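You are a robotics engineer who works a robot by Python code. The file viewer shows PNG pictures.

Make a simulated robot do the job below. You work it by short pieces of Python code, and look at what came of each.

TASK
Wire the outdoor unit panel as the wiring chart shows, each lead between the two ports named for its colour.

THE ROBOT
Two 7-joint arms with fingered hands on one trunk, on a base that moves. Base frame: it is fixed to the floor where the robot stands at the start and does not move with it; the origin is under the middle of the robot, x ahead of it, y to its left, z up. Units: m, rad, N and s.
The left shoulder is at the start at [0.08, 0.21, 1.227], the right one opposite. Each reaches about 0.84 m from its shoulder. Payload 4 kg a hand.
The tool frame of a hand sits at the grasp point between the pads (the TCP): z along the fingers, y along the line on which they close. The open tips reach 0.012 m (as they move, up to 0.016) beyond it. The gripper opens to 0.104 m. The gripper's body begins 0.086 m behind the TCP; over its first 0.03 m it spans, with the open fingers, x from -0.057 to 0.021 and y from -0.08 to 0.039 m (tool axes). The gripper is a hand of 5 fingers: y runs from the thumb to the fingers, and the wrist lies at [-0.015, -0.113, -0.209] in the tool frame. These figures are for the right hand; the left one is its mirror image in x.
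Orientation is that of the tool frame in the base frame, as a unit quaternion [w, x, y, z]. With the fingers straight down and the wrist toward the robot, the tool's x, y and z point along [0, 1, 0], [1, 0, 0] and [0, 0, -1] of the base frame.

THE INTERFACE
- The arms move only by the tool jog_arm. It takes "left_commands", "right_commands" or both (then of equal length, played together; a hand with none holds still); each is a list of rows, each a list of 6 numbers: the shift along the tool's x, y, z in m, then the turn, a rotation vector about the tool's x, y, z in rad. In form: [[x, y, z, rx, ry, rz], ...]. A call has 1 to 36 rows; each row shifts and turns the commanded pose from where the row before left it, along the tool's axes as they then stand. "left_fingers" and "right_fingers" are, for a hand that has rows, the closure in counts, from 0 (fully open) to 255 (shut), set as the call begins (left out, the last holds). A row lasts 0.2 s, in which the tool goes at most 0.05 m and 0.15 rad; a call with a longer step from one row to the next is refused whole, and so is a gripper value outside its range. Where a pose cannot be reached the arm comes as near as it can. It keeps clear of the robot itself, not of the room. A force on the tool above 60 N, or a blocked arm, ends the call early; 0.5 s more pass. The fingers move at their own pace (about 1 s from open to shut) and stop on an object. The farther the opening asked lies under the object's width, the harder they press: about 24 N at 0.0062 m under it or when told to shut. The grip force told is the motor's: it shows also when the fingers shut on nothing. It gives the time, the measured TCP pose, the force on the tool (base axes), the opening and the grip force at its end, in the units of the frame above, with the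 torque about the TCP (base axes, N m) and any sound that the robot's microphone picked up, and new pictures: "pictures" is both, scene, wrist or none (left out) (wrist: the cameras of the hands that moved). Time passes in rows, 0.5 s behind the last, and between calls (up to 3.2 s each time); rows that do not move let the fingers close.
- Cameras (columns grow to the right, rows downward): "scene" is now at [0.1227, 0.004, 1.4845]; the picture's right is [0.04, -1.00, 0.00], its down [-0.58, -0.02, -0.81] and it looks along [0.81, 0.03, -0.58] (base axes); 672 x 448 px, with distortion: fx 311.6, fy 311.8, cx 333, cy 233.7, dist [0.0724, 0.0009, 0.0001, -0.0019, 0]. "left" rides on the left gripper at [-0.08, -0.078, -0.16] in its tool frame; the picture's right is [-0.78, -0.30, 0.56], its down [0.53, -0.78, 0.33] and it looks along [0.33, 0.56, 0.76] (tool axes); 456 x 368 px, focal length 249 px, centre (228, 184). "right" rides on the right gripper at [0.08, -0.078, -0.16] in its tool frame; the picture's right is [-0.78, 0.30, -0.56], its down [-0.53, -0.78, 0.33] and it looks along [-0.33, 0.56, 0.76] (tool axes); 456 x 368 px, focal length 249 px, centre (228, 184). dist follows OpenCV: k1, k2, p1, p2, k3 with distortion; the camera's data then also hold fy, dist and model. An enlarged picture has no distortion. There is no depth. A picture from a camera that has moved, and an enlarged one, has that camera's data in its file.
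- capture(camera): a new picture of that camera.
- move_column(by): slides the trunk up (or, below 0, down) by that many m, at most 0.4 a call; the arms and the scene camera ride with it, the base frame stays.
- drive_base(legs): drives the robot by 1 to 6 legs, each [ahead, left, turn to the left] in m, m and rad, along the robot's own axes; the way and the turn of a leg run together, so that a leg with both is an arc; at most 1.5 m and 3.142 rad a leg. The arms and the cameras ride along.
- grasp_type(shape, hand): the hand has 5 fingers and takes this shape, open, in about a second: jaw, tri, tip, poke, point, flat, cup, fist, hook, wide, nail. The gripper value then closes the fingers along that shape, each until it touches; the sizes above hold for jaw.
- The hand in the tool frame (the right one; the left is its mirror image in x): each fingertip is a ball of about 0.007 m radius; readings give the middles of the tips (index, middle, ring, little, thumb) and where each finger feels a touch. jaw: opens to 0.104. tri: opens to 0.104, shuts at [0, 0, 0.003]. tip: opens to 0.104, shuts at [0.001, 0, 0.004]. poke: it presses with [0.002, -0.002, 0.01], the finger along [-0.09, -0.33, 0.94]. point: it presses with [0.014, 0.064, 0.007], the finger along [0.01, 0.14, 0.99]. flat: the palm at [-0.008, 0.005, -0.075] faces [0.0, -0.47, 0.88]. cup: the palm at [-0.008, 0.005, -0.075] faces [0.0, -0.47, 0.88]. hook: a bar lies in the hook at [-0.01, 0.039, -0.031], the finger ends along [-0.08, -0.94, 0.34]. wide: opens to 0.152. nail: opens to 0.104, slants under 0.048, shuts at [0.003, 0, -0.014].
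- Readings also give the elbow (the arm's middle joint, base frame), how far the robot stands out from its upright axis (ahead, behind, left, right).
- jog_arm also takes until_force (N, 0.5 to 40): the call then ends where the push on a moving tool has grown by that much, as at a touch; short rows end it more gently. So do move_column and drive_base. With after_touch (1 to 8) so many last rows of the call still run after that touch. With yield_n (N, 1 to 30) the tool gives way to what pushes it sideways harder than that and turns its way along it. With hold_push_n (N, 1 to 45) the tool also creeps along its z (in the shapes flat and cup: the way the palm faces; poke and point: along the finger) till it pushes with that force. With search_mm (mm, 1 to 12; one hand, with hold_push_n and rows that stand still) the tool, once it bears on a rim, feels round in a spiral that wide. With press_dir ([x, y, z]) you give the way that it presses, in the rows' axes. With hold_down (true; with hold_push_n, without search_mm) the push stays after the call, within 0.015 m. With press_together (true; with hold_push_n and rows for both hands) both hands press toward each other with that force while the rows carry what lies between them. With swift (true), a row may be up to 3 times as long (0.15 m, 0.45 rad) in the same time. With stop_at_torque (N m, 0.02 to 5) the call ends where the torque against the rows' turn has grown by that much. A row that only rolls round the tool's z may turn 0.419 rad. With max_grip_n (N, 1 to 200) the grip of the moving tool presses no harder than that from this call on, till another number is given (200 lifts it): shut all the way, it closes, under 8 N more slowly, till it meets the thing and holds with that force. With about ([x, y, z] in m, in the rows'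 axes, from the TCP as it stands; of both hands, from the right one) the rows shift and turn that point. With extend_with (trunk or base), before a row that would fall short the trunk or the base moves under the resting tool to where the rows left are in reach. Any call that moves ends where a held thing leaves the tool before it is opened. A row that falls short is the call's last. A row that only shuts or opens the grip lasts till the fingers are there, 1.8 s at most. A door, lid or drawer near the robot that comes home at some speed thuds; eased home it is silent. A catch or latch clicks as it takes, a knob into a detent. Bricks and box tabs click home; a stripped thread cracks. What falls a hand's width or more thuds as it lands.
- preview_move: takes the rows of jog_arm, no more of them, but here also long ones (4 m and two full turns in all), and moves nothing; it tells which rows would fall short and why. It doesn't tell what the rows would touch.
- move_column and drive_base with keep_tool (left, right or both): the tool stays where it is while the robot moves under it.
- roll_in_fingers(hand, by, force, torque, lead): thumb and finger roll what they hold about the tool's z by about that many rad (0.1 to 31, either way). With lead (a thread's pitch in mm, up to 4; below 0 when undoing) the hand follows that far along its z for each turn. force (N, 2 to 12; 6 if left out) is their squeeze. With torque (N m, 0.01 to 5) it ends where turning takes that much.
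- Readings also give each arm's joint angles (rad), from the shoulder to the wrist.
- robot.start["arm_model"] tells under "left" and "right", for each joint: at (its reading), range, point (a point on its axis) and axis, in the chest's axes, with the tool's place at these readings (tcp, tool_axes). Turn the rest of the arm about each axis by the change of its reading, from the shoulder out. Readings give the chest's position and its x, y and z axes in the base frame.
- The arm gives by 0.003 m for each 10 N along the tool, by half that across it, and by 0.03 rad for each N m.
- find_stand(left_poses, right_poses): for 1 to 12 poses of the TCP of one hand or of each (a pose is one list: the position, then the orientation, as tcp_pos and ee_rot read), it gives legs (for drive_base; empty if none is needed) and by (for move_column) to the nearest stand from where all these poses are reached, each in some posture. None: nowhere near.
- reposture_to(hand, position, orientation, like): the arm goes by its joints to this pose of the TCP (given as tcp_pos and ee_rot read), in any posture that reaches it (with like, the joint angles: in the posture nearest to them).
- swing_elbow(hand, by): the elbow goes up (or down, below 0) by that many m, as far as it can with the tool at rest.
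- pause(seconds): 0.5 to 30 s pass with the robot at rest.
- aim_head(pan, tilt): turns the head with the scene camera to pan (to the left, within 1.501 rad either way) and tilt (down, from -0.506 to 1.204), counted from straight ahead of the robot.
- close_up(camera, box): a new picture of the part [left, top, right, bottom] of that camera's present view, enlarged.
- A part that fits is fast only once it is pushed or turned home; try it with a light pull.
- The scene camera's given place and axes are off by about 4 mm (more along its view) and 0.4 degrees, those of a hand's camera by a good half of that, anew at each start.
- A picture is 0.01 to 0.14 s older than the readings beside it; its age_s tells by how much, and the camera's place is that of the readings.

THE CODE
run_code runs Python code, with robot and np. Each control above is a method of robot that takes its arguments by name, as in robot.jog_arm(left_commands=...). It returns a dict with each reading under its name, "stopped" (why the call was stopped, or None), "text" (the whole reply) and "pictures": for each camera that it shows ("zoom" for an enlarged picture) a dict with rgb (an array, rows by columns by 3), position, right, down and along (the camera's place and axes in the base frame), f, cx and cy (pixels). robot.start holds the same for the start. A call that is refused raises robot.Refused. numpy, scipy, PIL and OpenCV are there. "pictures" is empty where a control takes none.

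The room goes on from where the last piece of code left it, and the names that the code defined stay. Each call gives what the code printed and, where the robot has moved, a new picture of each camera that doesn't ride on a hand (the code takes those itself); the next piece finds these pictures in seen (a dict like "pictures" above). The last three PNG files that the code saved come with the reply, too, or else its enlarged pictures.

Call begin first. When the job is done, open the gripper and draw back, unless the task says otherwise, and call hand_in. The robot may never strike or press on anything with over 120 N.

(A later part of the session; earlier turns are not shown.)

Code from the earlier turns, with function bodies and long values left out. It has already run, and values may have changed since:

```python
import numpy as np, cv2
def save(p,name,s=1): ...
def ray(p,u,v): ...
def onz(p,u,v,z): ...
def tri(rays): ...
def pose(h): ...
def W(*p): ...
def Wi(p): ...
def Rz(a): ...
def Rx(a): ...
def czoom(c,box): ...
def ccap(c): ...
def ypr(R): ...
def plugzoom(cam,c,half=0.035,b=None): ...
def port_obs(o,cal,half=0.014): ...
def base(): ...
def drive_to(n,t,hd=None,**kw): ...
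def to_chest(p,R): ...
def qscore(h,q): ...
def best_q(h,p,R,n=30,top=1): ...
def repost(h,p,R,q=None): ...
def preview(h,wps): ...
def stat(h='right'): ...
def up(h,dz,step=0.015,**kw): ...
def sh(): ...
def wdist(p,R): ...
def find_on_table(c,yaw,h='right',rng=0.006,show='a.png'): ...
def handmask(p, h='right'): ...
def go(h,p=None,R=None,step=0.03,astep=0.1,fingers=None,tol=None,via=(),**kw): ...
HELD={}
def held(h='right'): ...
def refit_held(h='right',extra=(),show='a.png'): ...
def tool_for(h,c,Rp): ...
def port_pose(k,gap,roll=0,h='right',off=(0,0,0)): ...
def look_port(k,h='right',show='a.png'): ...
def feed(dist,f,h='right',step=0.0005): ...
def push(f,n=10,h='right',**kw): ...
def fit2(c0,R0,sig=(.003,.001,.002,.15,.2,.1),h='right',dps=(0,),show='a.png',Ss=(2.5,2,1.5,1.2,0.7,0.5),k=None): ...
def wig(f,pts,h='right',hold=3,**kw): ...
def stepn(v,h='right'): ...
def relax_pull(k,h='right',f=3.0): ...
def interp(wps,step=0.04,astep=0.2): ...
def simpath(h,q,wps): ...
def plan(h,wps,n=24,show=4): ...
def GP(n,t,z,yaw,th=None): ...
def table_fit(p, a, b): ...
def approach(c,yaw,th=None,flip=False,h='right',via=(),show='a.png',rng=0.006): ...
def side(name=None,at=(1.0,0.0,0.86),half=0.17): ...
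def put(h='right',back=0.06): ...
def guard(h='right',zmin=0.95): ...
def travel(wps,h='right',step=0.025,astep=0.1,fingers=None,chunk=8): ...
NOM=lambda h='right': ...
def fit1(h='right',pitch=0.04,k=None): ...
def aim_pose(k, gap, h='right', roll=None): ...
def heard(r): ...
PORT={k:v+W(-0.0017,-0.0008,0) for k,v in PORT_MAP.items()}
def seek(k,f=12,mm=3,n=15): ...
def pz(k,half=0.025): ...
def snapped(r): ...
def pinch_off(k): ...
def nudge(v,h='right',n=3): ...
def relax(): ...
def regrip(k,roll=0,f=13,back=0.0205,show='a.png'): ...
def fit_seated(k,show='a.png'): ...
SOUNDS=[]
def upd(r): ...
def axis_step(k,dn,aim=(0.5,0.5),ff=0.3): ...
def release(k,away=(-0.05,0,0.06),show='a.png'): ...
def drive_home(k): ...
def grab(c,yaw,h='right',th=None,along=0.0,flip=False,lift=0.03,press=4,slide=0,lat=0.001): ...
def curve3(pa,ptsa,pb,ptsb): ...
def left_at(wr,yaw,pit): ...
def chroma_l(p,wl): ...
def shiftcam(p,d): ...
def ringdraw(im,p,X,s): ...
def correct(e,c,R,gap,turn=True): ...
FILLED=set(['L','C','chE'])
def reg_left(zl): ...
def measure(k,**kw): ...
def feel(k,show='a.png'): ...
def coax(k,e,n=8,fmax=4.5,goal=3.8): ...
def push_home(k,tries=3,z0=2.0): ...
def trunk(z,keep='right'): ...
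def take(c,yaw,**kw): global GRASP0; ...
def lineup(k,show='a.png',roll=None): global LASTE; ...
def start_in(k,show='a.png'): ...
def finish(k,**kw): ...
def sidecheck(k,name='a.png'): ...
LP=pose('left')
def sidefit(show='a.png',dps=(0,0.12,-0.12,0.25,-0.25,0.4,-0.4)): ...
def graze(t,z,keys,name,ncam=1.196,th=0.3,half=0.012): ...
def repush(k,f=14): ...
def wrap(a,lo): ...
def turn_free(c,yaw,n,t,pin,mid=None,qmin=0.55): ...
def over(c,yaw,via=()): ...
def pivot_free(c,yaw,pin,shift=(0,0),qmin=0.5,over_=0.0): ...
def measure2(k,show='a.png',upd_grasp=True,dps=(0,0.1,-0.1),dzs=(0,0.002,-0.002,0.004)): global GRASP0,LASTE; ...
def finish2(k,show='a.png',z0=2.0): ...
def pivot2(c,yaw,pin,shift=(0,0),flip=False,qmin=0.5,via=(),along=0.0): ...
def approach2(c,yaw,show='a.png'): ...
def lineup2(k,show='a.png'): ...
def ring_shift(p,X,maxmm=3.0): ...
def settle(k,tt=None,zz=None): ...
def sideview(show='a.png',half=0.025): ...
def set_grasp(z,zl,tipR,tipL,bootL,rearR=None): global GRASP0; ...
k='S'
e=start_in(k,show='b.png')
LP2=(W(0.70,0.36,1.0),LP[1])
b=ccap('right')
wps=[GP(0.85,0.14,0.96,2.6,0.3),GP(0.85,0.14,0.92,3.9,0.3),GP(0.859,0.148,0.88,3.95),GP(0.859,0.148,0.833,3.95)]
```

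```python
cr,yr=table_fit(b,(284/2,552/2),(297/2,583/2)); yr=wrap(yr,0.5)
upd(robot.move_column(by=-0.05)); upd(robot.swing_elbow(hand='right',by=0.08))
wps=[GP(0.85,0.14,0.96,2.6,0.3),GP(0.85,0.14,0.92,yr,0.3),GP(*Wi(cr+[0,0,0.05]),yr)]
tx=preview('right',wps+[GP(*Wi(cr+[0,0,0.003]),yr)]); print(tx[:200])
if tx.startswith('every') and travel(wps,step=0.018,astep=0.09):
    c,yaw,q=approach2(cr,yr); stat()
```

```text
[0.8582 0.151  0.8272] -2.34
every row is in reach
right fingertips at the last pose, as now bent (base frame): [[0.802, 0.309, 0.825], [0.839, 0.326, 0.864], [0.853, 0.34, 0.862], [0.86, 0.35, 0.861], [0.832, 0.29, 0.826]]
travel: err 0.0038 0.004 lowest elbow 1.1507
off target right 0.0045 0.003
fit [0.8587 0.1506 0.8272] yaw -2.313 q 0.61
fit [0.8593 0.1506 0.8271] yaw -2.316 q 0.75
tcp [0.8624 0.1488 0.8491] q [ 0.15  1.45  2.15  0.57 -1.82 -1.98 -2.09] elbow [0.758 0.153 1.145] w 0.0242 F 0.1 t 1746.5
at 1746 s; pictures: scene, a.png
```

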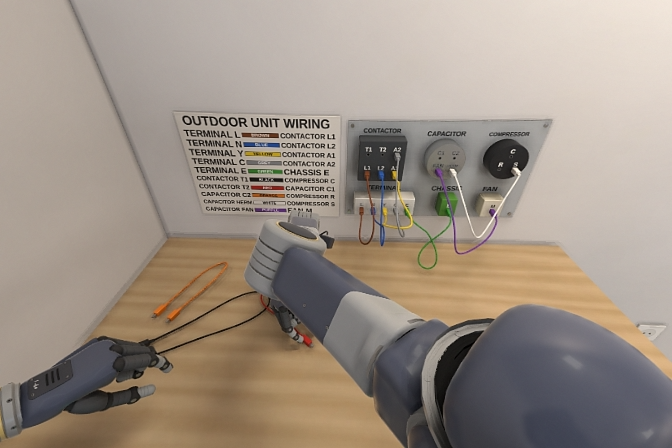

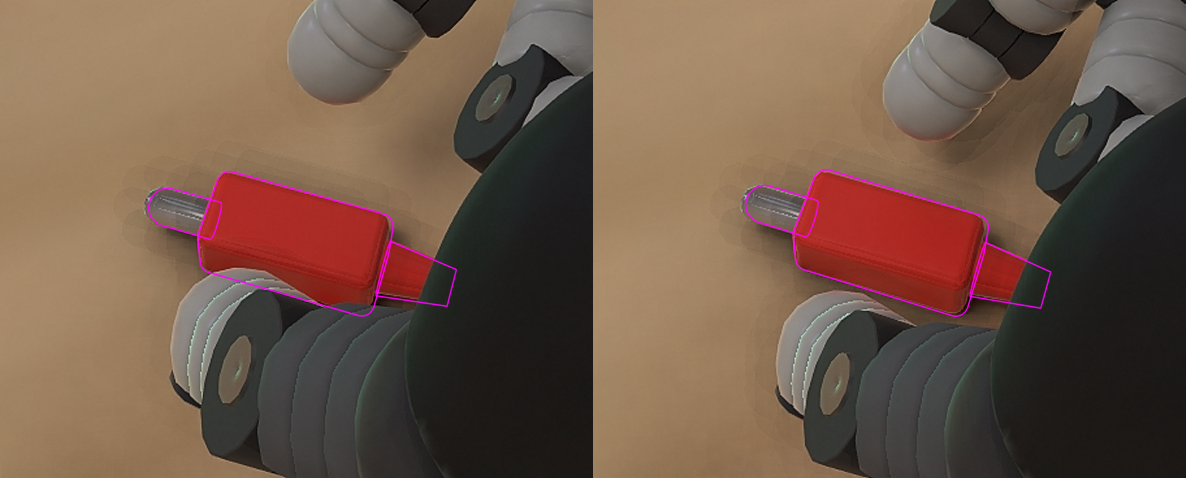

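```python
ok=take(c,yaw,lift=0.02)
if ok:
    wps=[GP(0.87,0.17,0.92,3.4),GP(0.92,0.22,1.0,2.5),GP(0.98,0.25,1.08,1.5)]
    tx=preview('right',wps); print(tx[:200])
    if tx.startswith('every'): ok=travel(wps,step=0.012,astep=0.08); stat()
    b=ccap('right'); save(b,'a.png',1.5); bl=ccap('left'); save(bl,'b.png',1.5)
```

```text
touch at [0.8634 0.1556 0.8331] aim [0.862 0.155 0.833]
z 0.8315 w 0.0055 in hand [ 0.0036 -0.0013  0.0075] Fz 3.0
every row is in reach
right fingertips at the last pose, as now bent (base frame): [[0.928, 0.429, 1.077], [0.921, 0.385, 1.124], [0.921, 0.367, 1.121], [0.921, 0.354, 1.118], [0.906, 0.425, 1.077]]
travel: err 0.0038 0.007 lowest elbow 1.2129
tcp [0.978  0.253  1.0788] q [-0.55  1.85  1.55  1.65 -1.14 -1.08 -0.24] elbow [0.576 0.251 1.255] w 0.0076 F 10.7 t 1764.9
at 1765 s; pictures: scene, a.png, b.png
```

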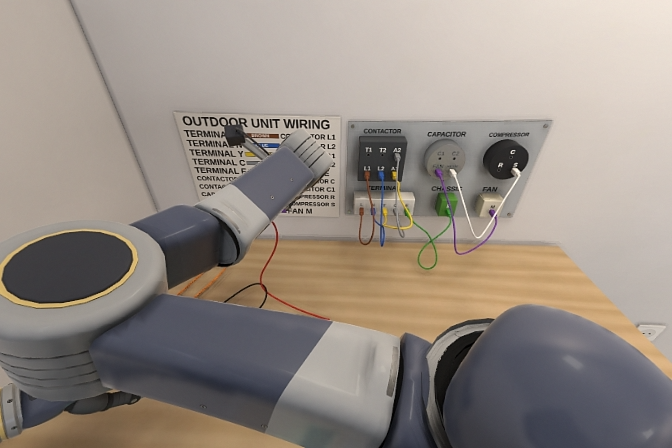

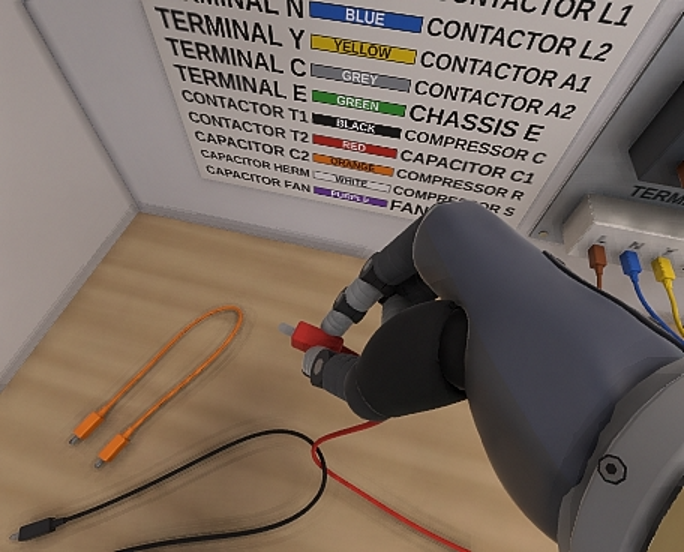

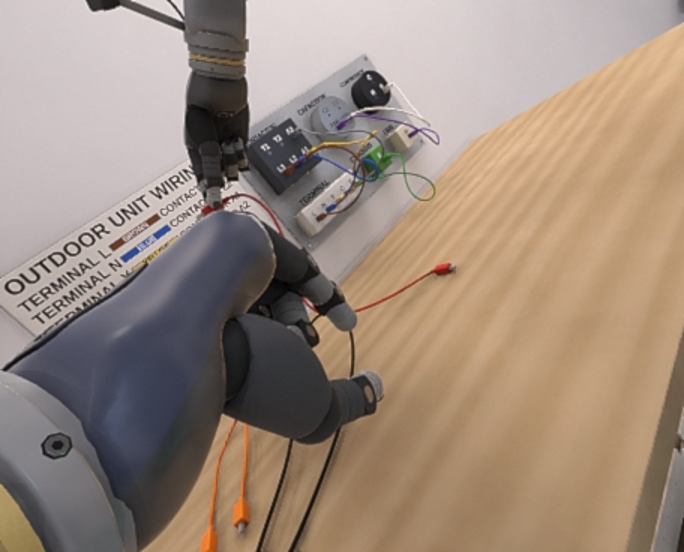

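```python
travel([GP(0.97,0.32,1.10,1.4)],step=0.012)
upd(robot.move_column(by=0.12)); b1=ccap('right')['rgb']
upd(robot.move_column(by=0.12)); upd(robot.pause(seconds=1)); stat()
b=ccap('right'); save(np.concatenate([b1,b['rgb']],1),'a.png',1.5); bl=ccap('left'); save(bl,'b.png',1.5)
```

```text
travel: err 0.0027 0.008 lowest elbow 1.2299
tcp [0.9735 0.3198 1.3407] q [-0.66  1.78  1.43  1.5  -1.29 -1.02  0.17] elbow [0.543 0.256 1.467] w 0.0065 F 10.8 t 1772.3
at 1773 s; pictures: scene, a.png, b.png
```

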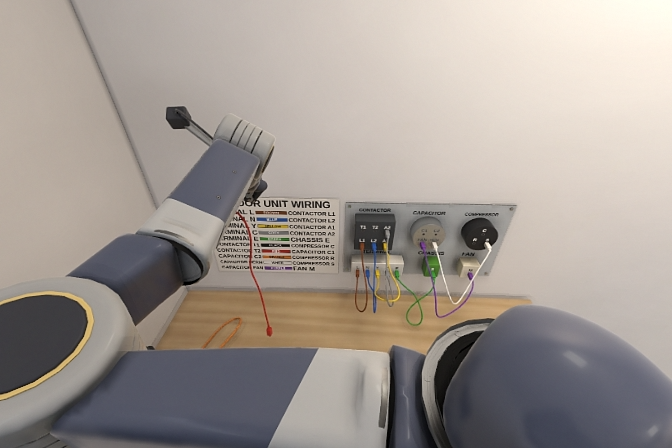

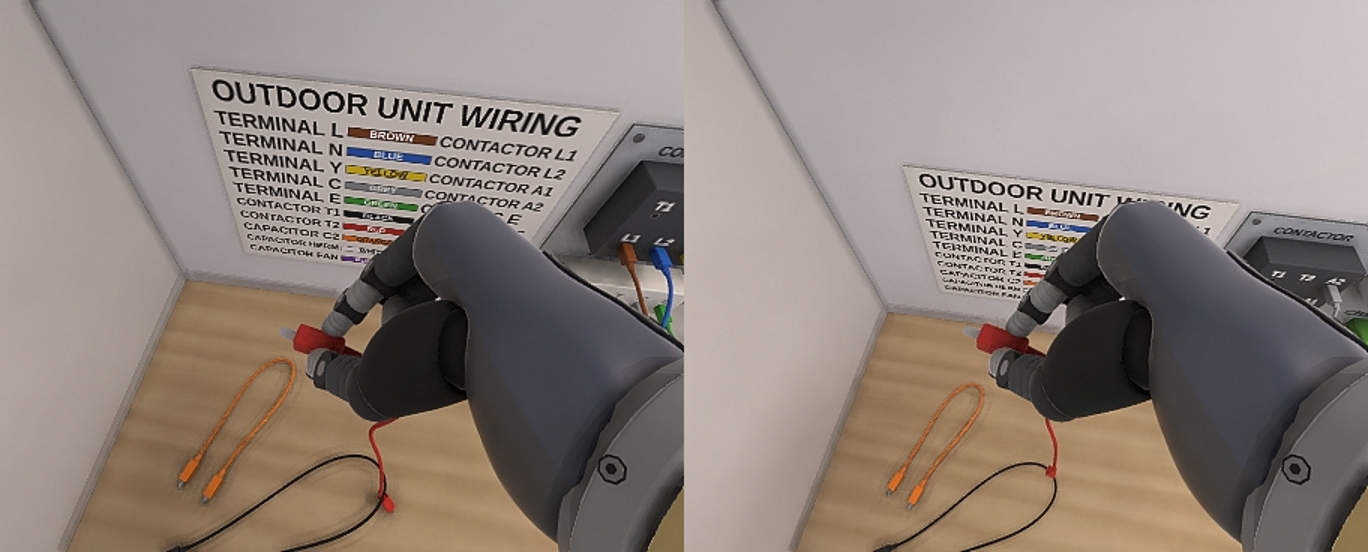

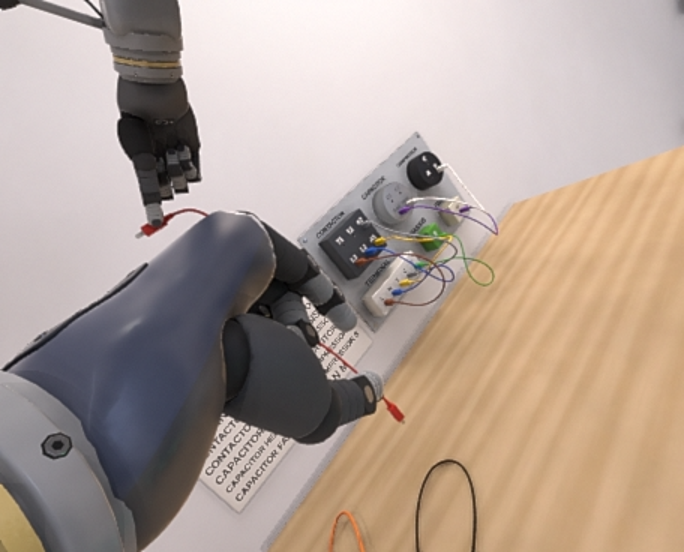

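```python
P,err=tri([ray(b,367/1.5,471/1.5),ray(bl,393/1.5,410/1.5)]); print('free plug',Wi(P),err,'held',Wi(held('right')[0]))
sc=ccap('scene'); print(Wi(tri([ray(sc,269,331),ray(bl,393/1.5,410/1.5)])[0]))
def plen(p,pts,z=0.823):
    X=np.array([onz(p,u,v,z) for u,v in pts]); return np.linalg.norm(np.diff(X,axis=0),axis=1).sum(),Wi(X[0]),Wi(X[-1])
save(b,'a.png',2)
```

```text
free plug [0.9676 0.2677 0.9593] [0.0015582358521214756, 0.0015582358521214282] held [0.9734 0.327  1.3364]
[0.9627 0.2666 0.9607]
at 1773 s; pictures: a.png
```

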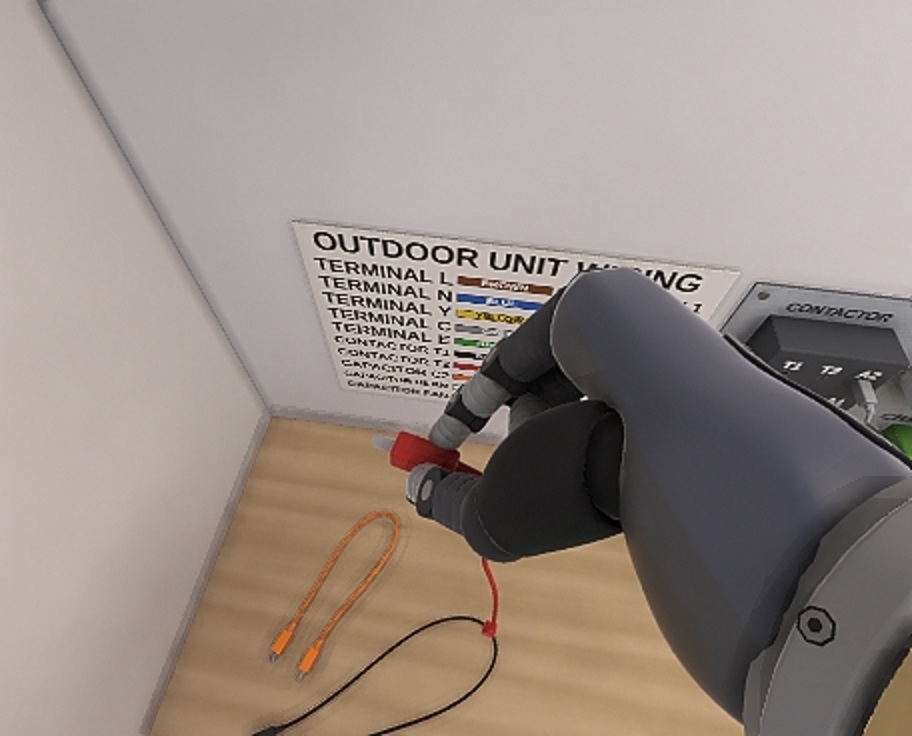

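```python
z0=pose('right')[0][2]
travel([GP(1.11,0.198,z0,0.8)],step=0.008,astep=0.05)
upd(robot.move_column(by=-0.09)); upd(robot.pause(seconds=2)); stat()
bl=ccap('left'); sc=ccap('scene'); b=ccap('right'); save(bl,'a.png',1.5); save(b,'b.png',1.5)
```

```text
travel: err 0.0013 0.005 lowest elbow 1.4339
tcp [1.1099 0.1977 1.2511] q [-0.3   1.66  1.34  1.18 -1.6  -0.98  0.86] elbow [0.651 0.236 1.344] w 0.007 F 10.3 t 1783.7
at 1784 s; pictures: scene, a.png, b.png
```

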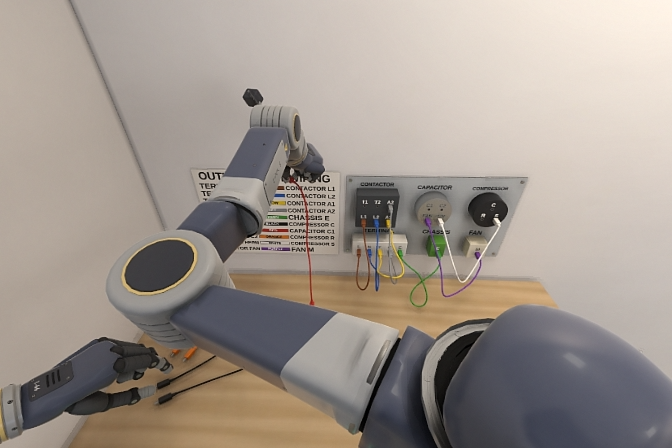

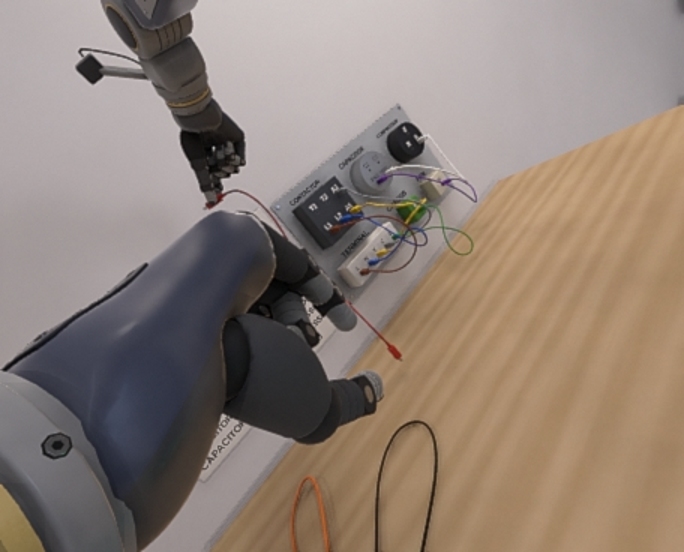

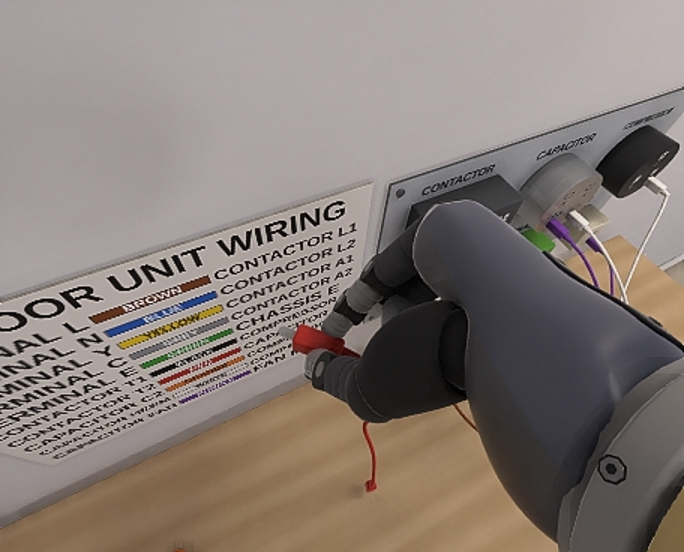

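```python
P,err=tri([ray(b,371/1.5,486/1.5),ray(bl,394/1.5,351/1.5)]); print('free plug',Wi(P),err)
dz=P[2]-0.022-0.821
upd(robot.move_column(by=-float(dz)-0.002)); p=Wi(pose('right')[0]); print(p)
travel([GP(p[0]-0.02,p[1]-0.035,p[2]-0.012,0.8),GP(p[0]-0.04,p[1]-0.07,p[2]-0.06,0.75)],step=0.008,astep=0.05)
trunk(1.25,keep='right')
travel([GP(1.08,0.07,1.14,0.45)],step=0.008,astep=0.05); stat()
bl=ccap('left'); b=ccap('right'); save(bl,'c.png',1.5)
```

```text
free plug [1.0585 0.1582 0.8699] [0.0010556676367488595, 0.0010556676367487884]
[1.1094 0.1958 1.2226]
travel: err 0.0039 0.009 lowest elbow 1.2942
chest z 1.2479 left z 1.0301
travel: err 0.0012 0.007 lowest elbow 1.2448
tcp [1.0795 0.0689 1.14  ] q [-0.31  1.58  1.35  1.46 -1.67 -0.96  0.98] elbow [0.648 0.239 1.245] w 0.007 F 10.5 t 1792.2
at 1792 s; pictures: scene, c.png
```

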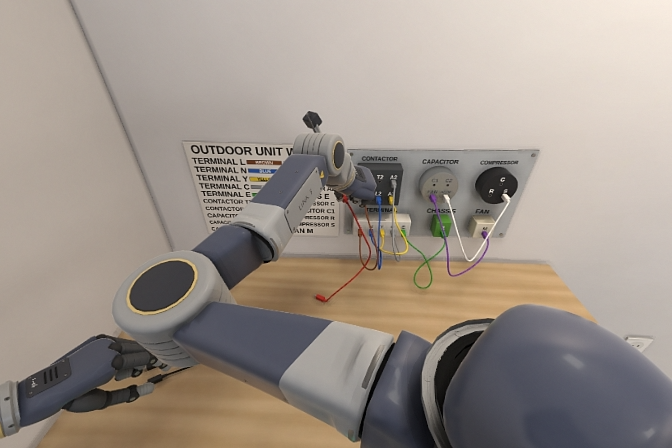

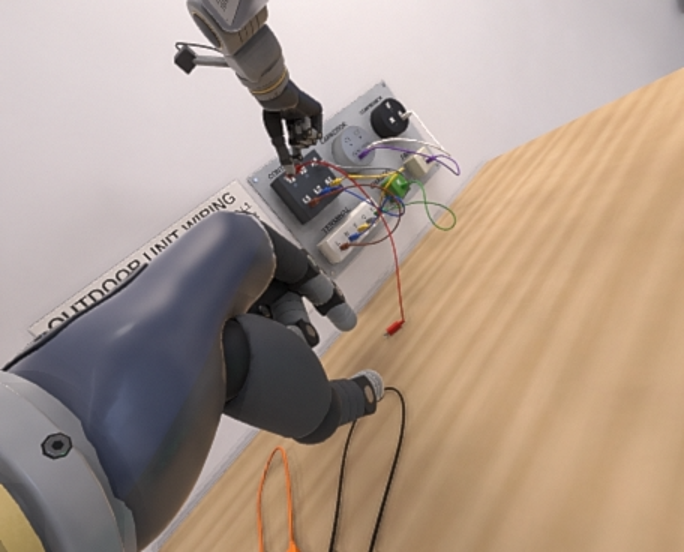

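```python
k='T2'
travel([(W(0.86,0.31,1.05),LP[1])],h='left')
travel([GP(1.11,0.01,1.145,0.5)],step=0.008,astep=0.05)
z,zl=sideview()
```

```text
travel: err 0.0028 0.002 lowest elbow 1.0743
travel: err 0.0006 0.009 lowest elbow 1.259
reg [-2.904  -0.5323] 3 -> mm [-1.085  -0.1989]
at 1798 s; pictures: scene, a.png, b.png
```

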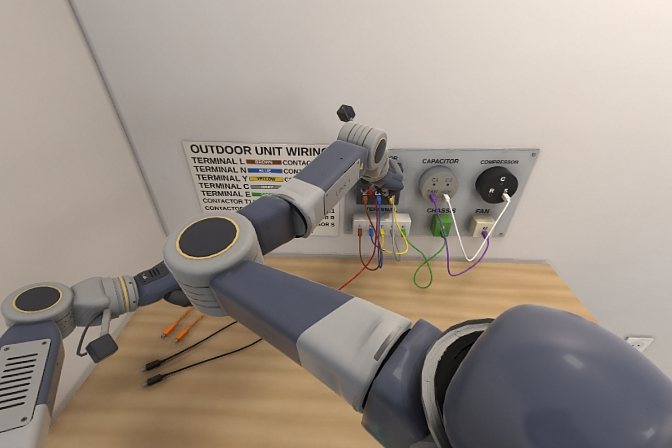

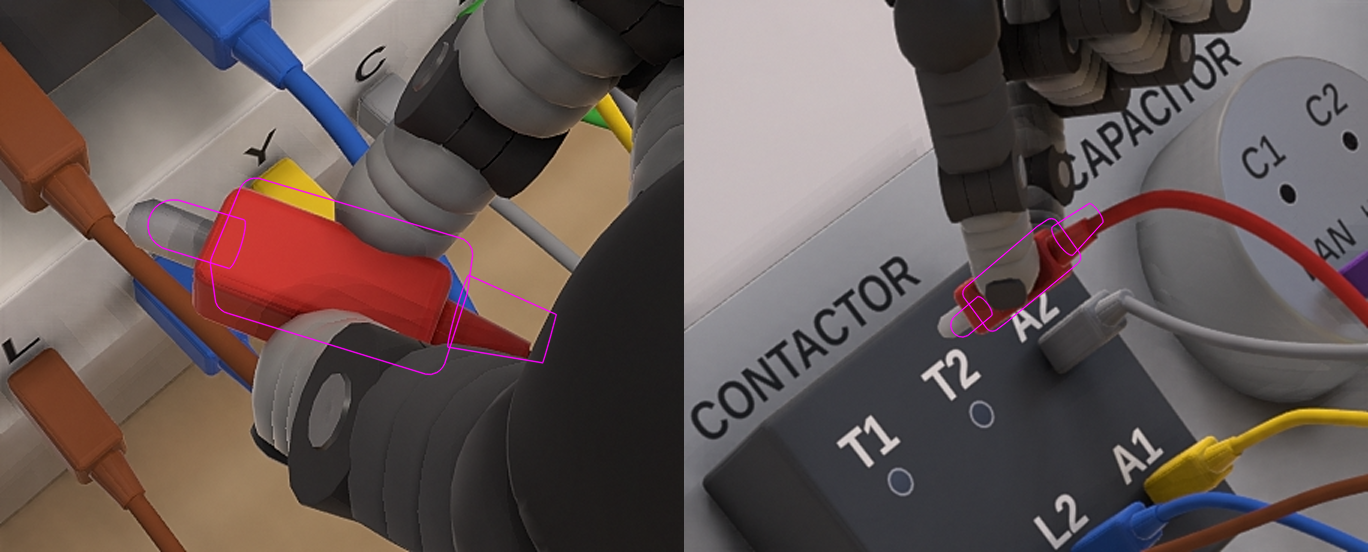

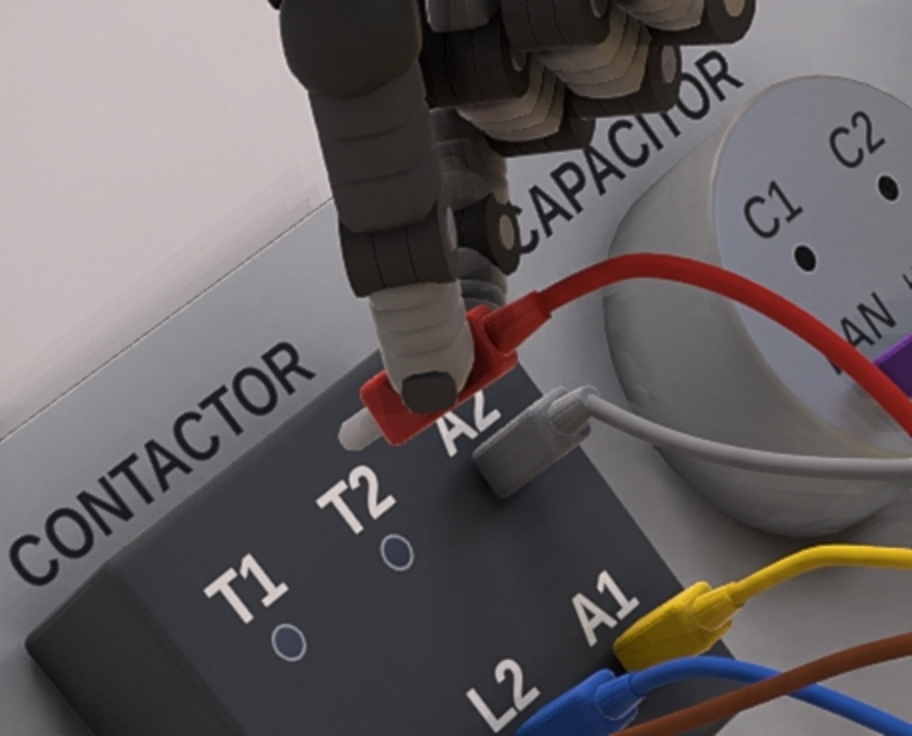

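```python
cl,Rl=HELD['right']; HELD['right']=(cl,Rl@Rz(-0.08))
set_grasp(z,zl,(129/1.5,215/1.5),(341/2,440/2),(543/2,305/2))
travel([GP(1.12,-0.02,1.14,0),aim_pose(k,0.03)],step=0.008,astep=0.05)
e=lineup(k,show='b.png'); sidecheck(k); print(pinch_off(k))
```

```text
tip shift [0.  3.7 2.4] [0.0002 0.0002] len 0.0459 pitch 0.106 was [0.426 0.008 0.003]
held [ 5.3 -4.5  8.4]
travel: err 0.0033 0.007 lowest elbow 1.2302
held [ 2.6 -2.2  7. ] tip-hole [-13.5  -2.3   2.5] yaw,pitch [ 0.064 -0.001] q 0.51 ring [-0.5  0.4  0. ] 0.47 left [-2.8 -0.6] 3 g 11.1
off target right 0.0032 0.001
held [ 4.2 -1.1  7.8] tip-hole [-4.2 -1.2 -3.1] yaw,pitch [0.001 0.002] q 0.53 ring [0.9 0.6 0. ] 0.41 left [-2.6 -0.5] 3 g 11.1
held [ 4.  -3.   7.7] tip-hole [-3.3  0.3 -0.3] yaw,pitch [0.002 0.   ] q 0.54 ring [0.5 1.4 0. ] 0.46 left [-2.8 -0.5] 2 g 10.4
[-29.3397   0.493    1.873 ]
at 1805 s; pictures: scene, b.png, a.png
```

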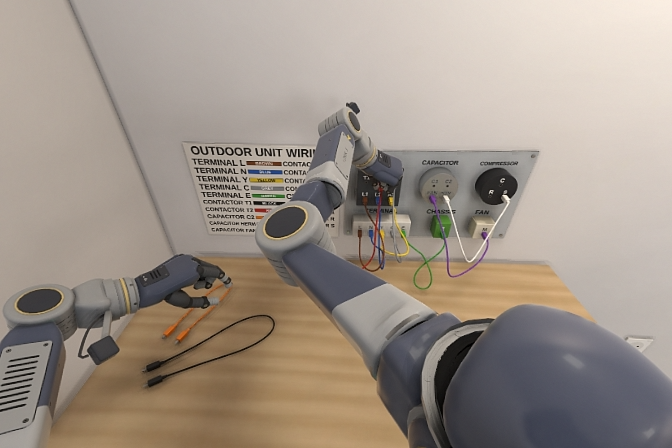

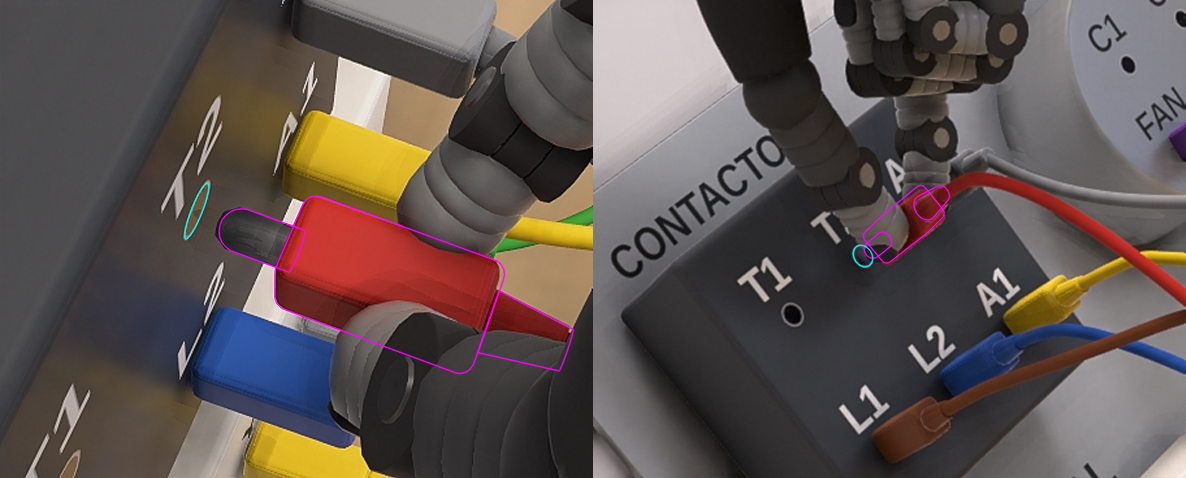

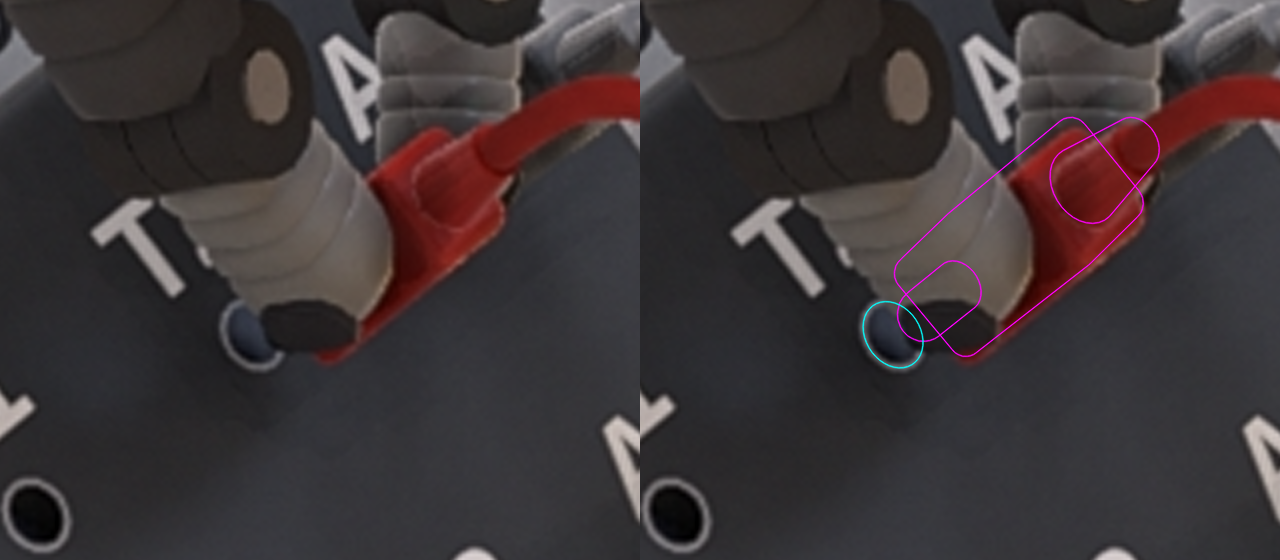

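```python
nudge((0,0,0.0012))
e=start_in(k,show='b.png')
if e[0]>1.6: finish2(k,z0=3.0)
bl=ccap('left'); save(bl,'c.png',1.5)
```

```text
first touch: tip by arm [2.  0.9 0.4] F [-1.9 -0.1 -0.1] pinch [-24.4   1.7   3.1]
held [3.2 0.7 7.2] tip-hole [1.5 0.1 0.4] yaw,pitch [-0.    -0.002] q 0.53 ring [ 0.1 -1.7  0. ] 0.47 left [-2.6 -0.2] 2 g 17.0
  tip [2.2 0.6 0.3] F [-2.5 -0.1  0.2] g 24.4
  tip [2.2 0.6 0.3] F [-2.5 -0.1 -0.1] g 24.1
  tip [ 2.2  0.  -1.2] F [-2.4 -0.5  0.1] g 24.6
  tip [2.2 1.5 0.3] F [-3.8 -0.4  0.3] g 23.6
  tip [ 4.3 -0.2  1.3] F [-4.7 -0.6  0.2] g 23.5
held [ 2.  -3.2  6.7] tip-hole [2.5 0.4 1.2] yaw,pitch [ 0.001 -0.002] q 0.49 ring [0.2 1.3 0. ] 0.47 left [ 0.2 -1.4] 2 g 23.5
moved [ 1.0269  1.7451 -0.8   ] F [-10.2141  -0.287    0.9   ] [-10.6048  -1.4358   1.66  ] w 0.0054 23.9
  pinch [-20.8   2.4   3.8]
moved [ 1.9942  0.3507 -0.4   ] F [-11.4567  -0.9769   1.9   ] [-11.6568  -1.1846   1.95  ] w 0.0054 24.1
  pinch [-18.8   2.8   3.4]
moved [-0.1769 -2.1021 -3.5   ] F [-11.1008   0.9912   3.2   ] [-11.1055   0.2908   3.63  ] w 0.0054 24.2
  pinch [-19.3   0.4  -1. ]
T2 snap False
at 1821 s; pictures: scene, b.png, a.png, c.png
```

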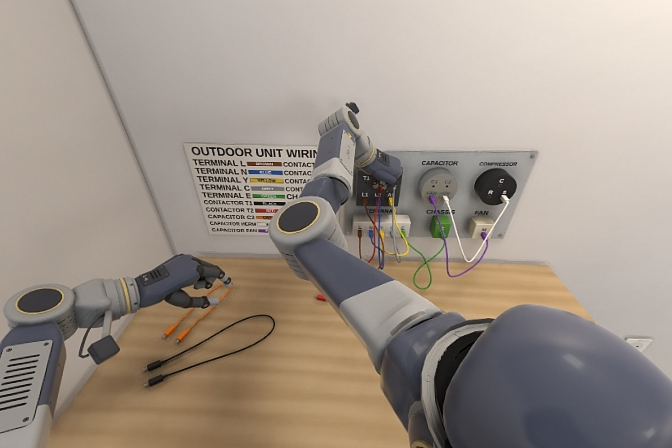

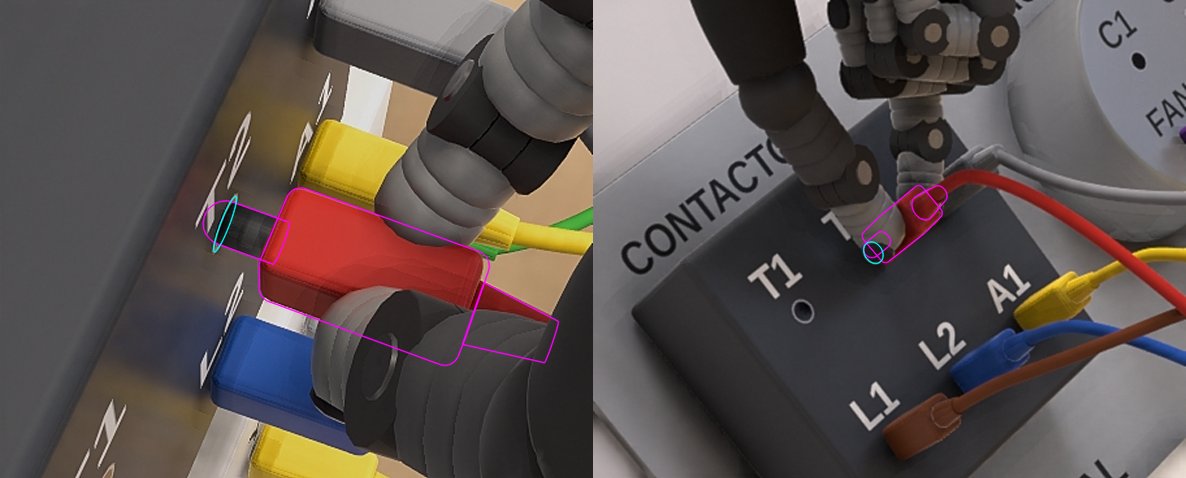

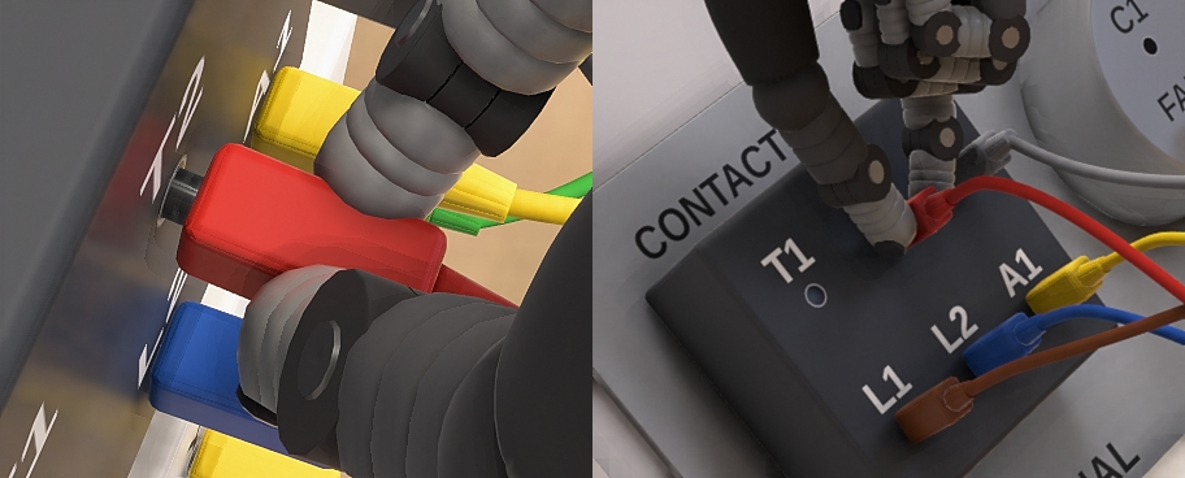

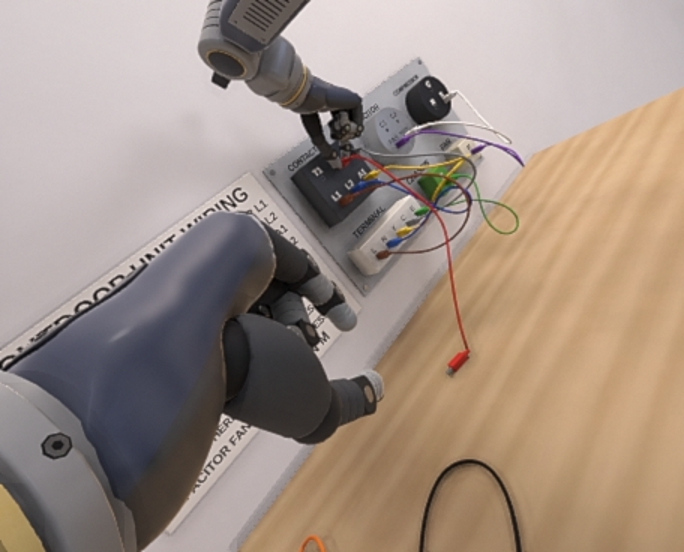

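```python
n0=len(SOUNDS); got=lambda: any('snap' in s for t,s in SOUNDS[n0:])
for tgt in ((1.0,2.0),(0.0,3.5),(1.8,2.0)):
    o=pinch_off(k); d=np.clip(np.array(tgt)-o[1:],-3,3.5)
    wig(13,[tuple(d*s) for s in np.linspace(0.12,1,8)],hold=3); print(pinch_off(k).round(1))
    if got(): break
save(np.concatenate([pz(k)['rgb'],plugzoom('left',PORT[k],0.03)['rgb']],1),'a.png',1.3)
```

```text
>> 1823.2 heard: snap
moved [2.9783 0.1728 2.1   ] F [-11.3143  -0.1897   2.4   ] [-11.2506  -0.4553   2.49  ] w 0.0054 24.0
['heard: snap']
[-16.3   0.5   1.1]
at 1823 s; pictures: scene, a.png
```

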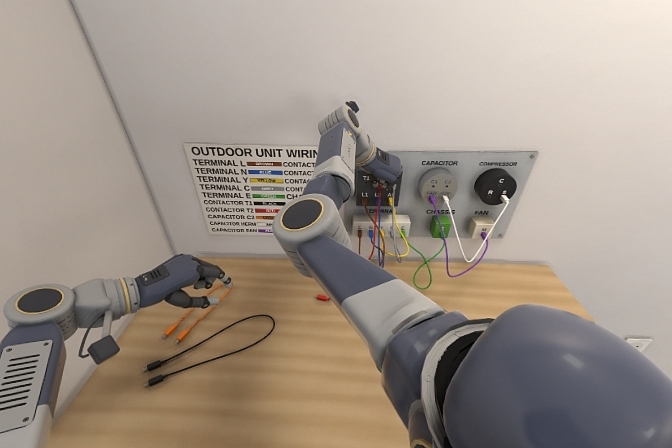

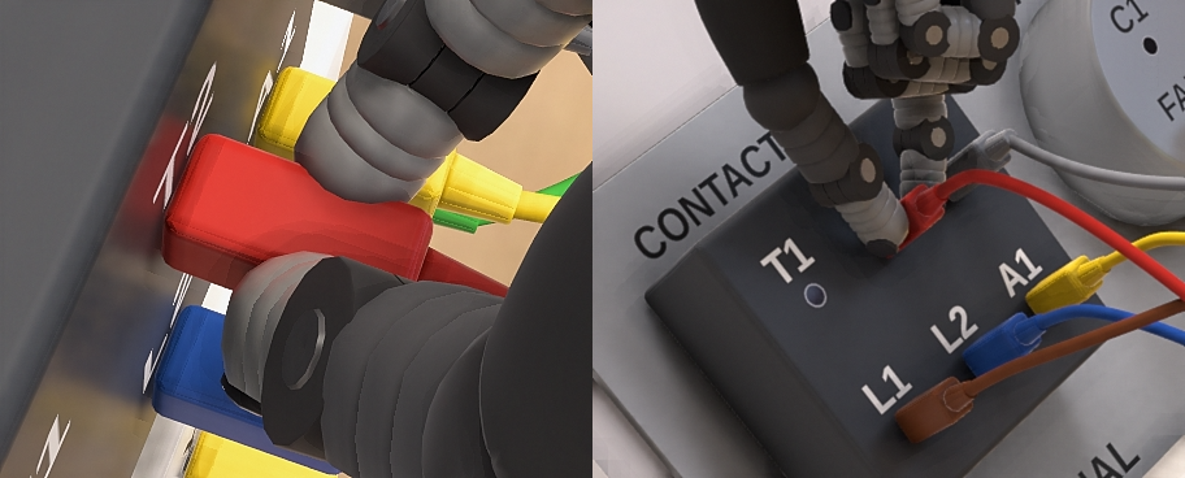

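```python
settle(k); release(k,show='c.png'); FILLED.add(k)
travel([GP(1.05,0.05,1.17,0.3),GP(0.99,0.13,1.03,0.9,0.4)]); stat()
b=ccap('right'); save(b,'a.png',2); zl=plugzoom('left',W(1.08,0.03,0.97),0.12); save(zl,'b.png',2)
```

```text
moved [ 0.0984 -0.0178  0.1   ] F [-13.0762  -0.3792  -0.1   ] [-13.0771  -0.3282   0.02  ] w 0.0061 24.5
moved [-0.0178 -0.0984 -0.1   ] F [-12.6019  -0.5666   1.4   ] [-12.8796  -0.1912   0.19  ] w 0.0062 24.4
  settle pinch [-16.2   0.4   1.1]
travel: err 0.004 0.007 lowest elbow 1.1905
tcp [0.9878 0.1274 1.0279] q [-0.58  1.39  1.53  1.76 -1.22 -0.91  0.36] elbow [0.567 0.256 1.19 ] w 0.0176 F 0.1 t 1837.3
at 1837 s; pictures: scene, c.png, a.png, b.png
```

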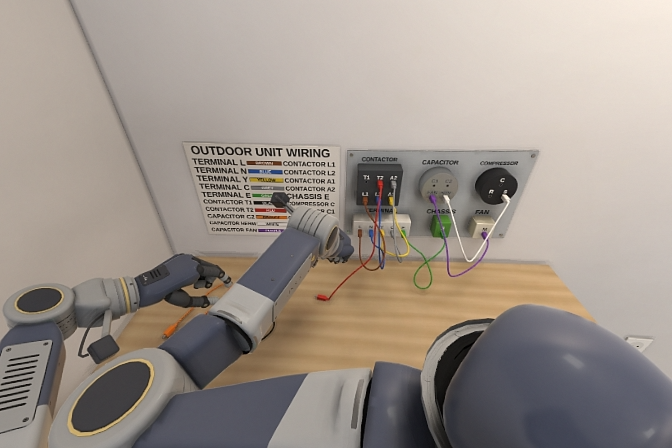

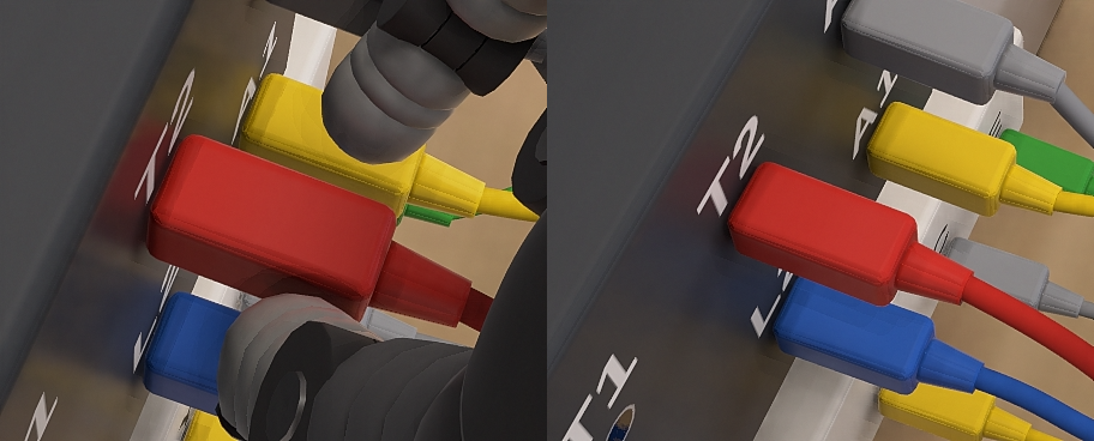

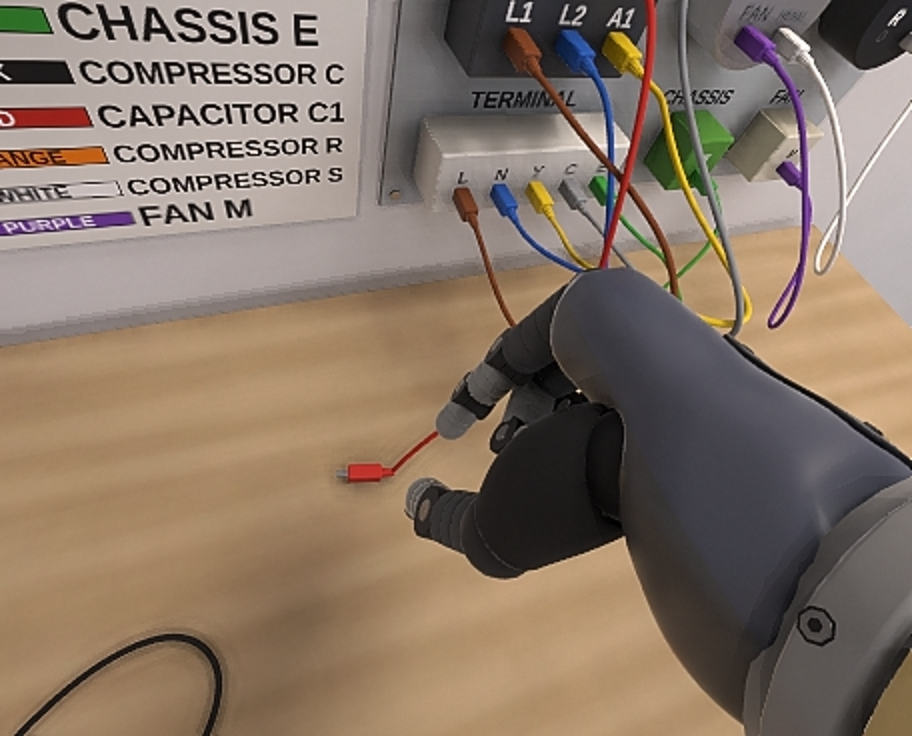

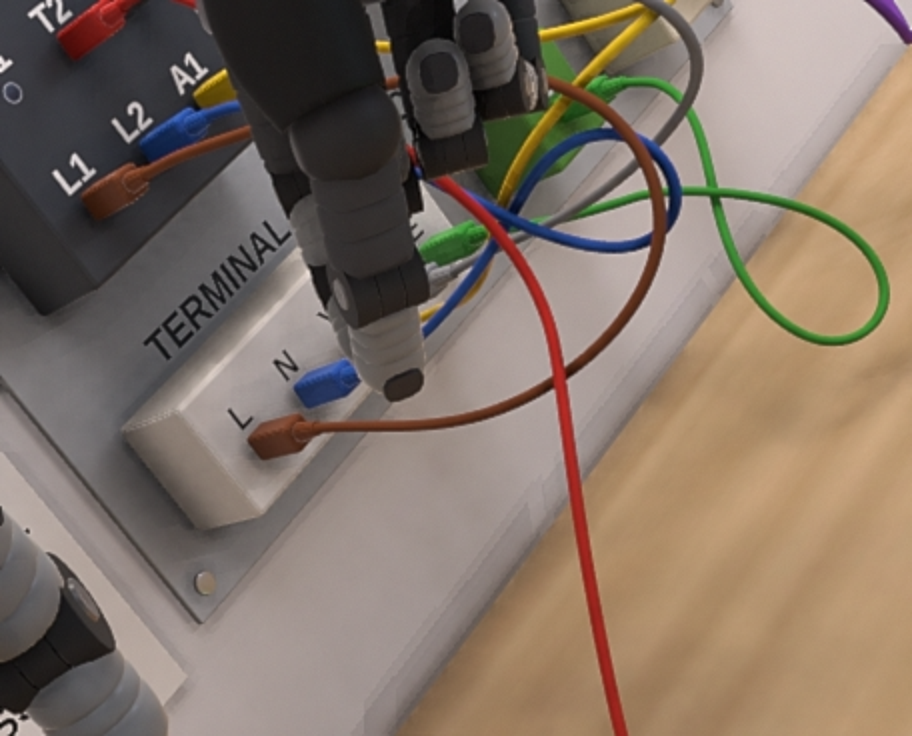

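```python
cr,yr=table_fit(b,(366/2,473/2),(336/2,473/2))
sc=ccap('scene'); bl=ccap('left')
zs=czoom('scene',[305,170,425,310]); save(zs,'a.png',1.5); save(bl,'b.png',2)
```

```text
[1.0551 0.1266 0.8272] 1.25
at 1837 s; pictures: a.png, b.png
```

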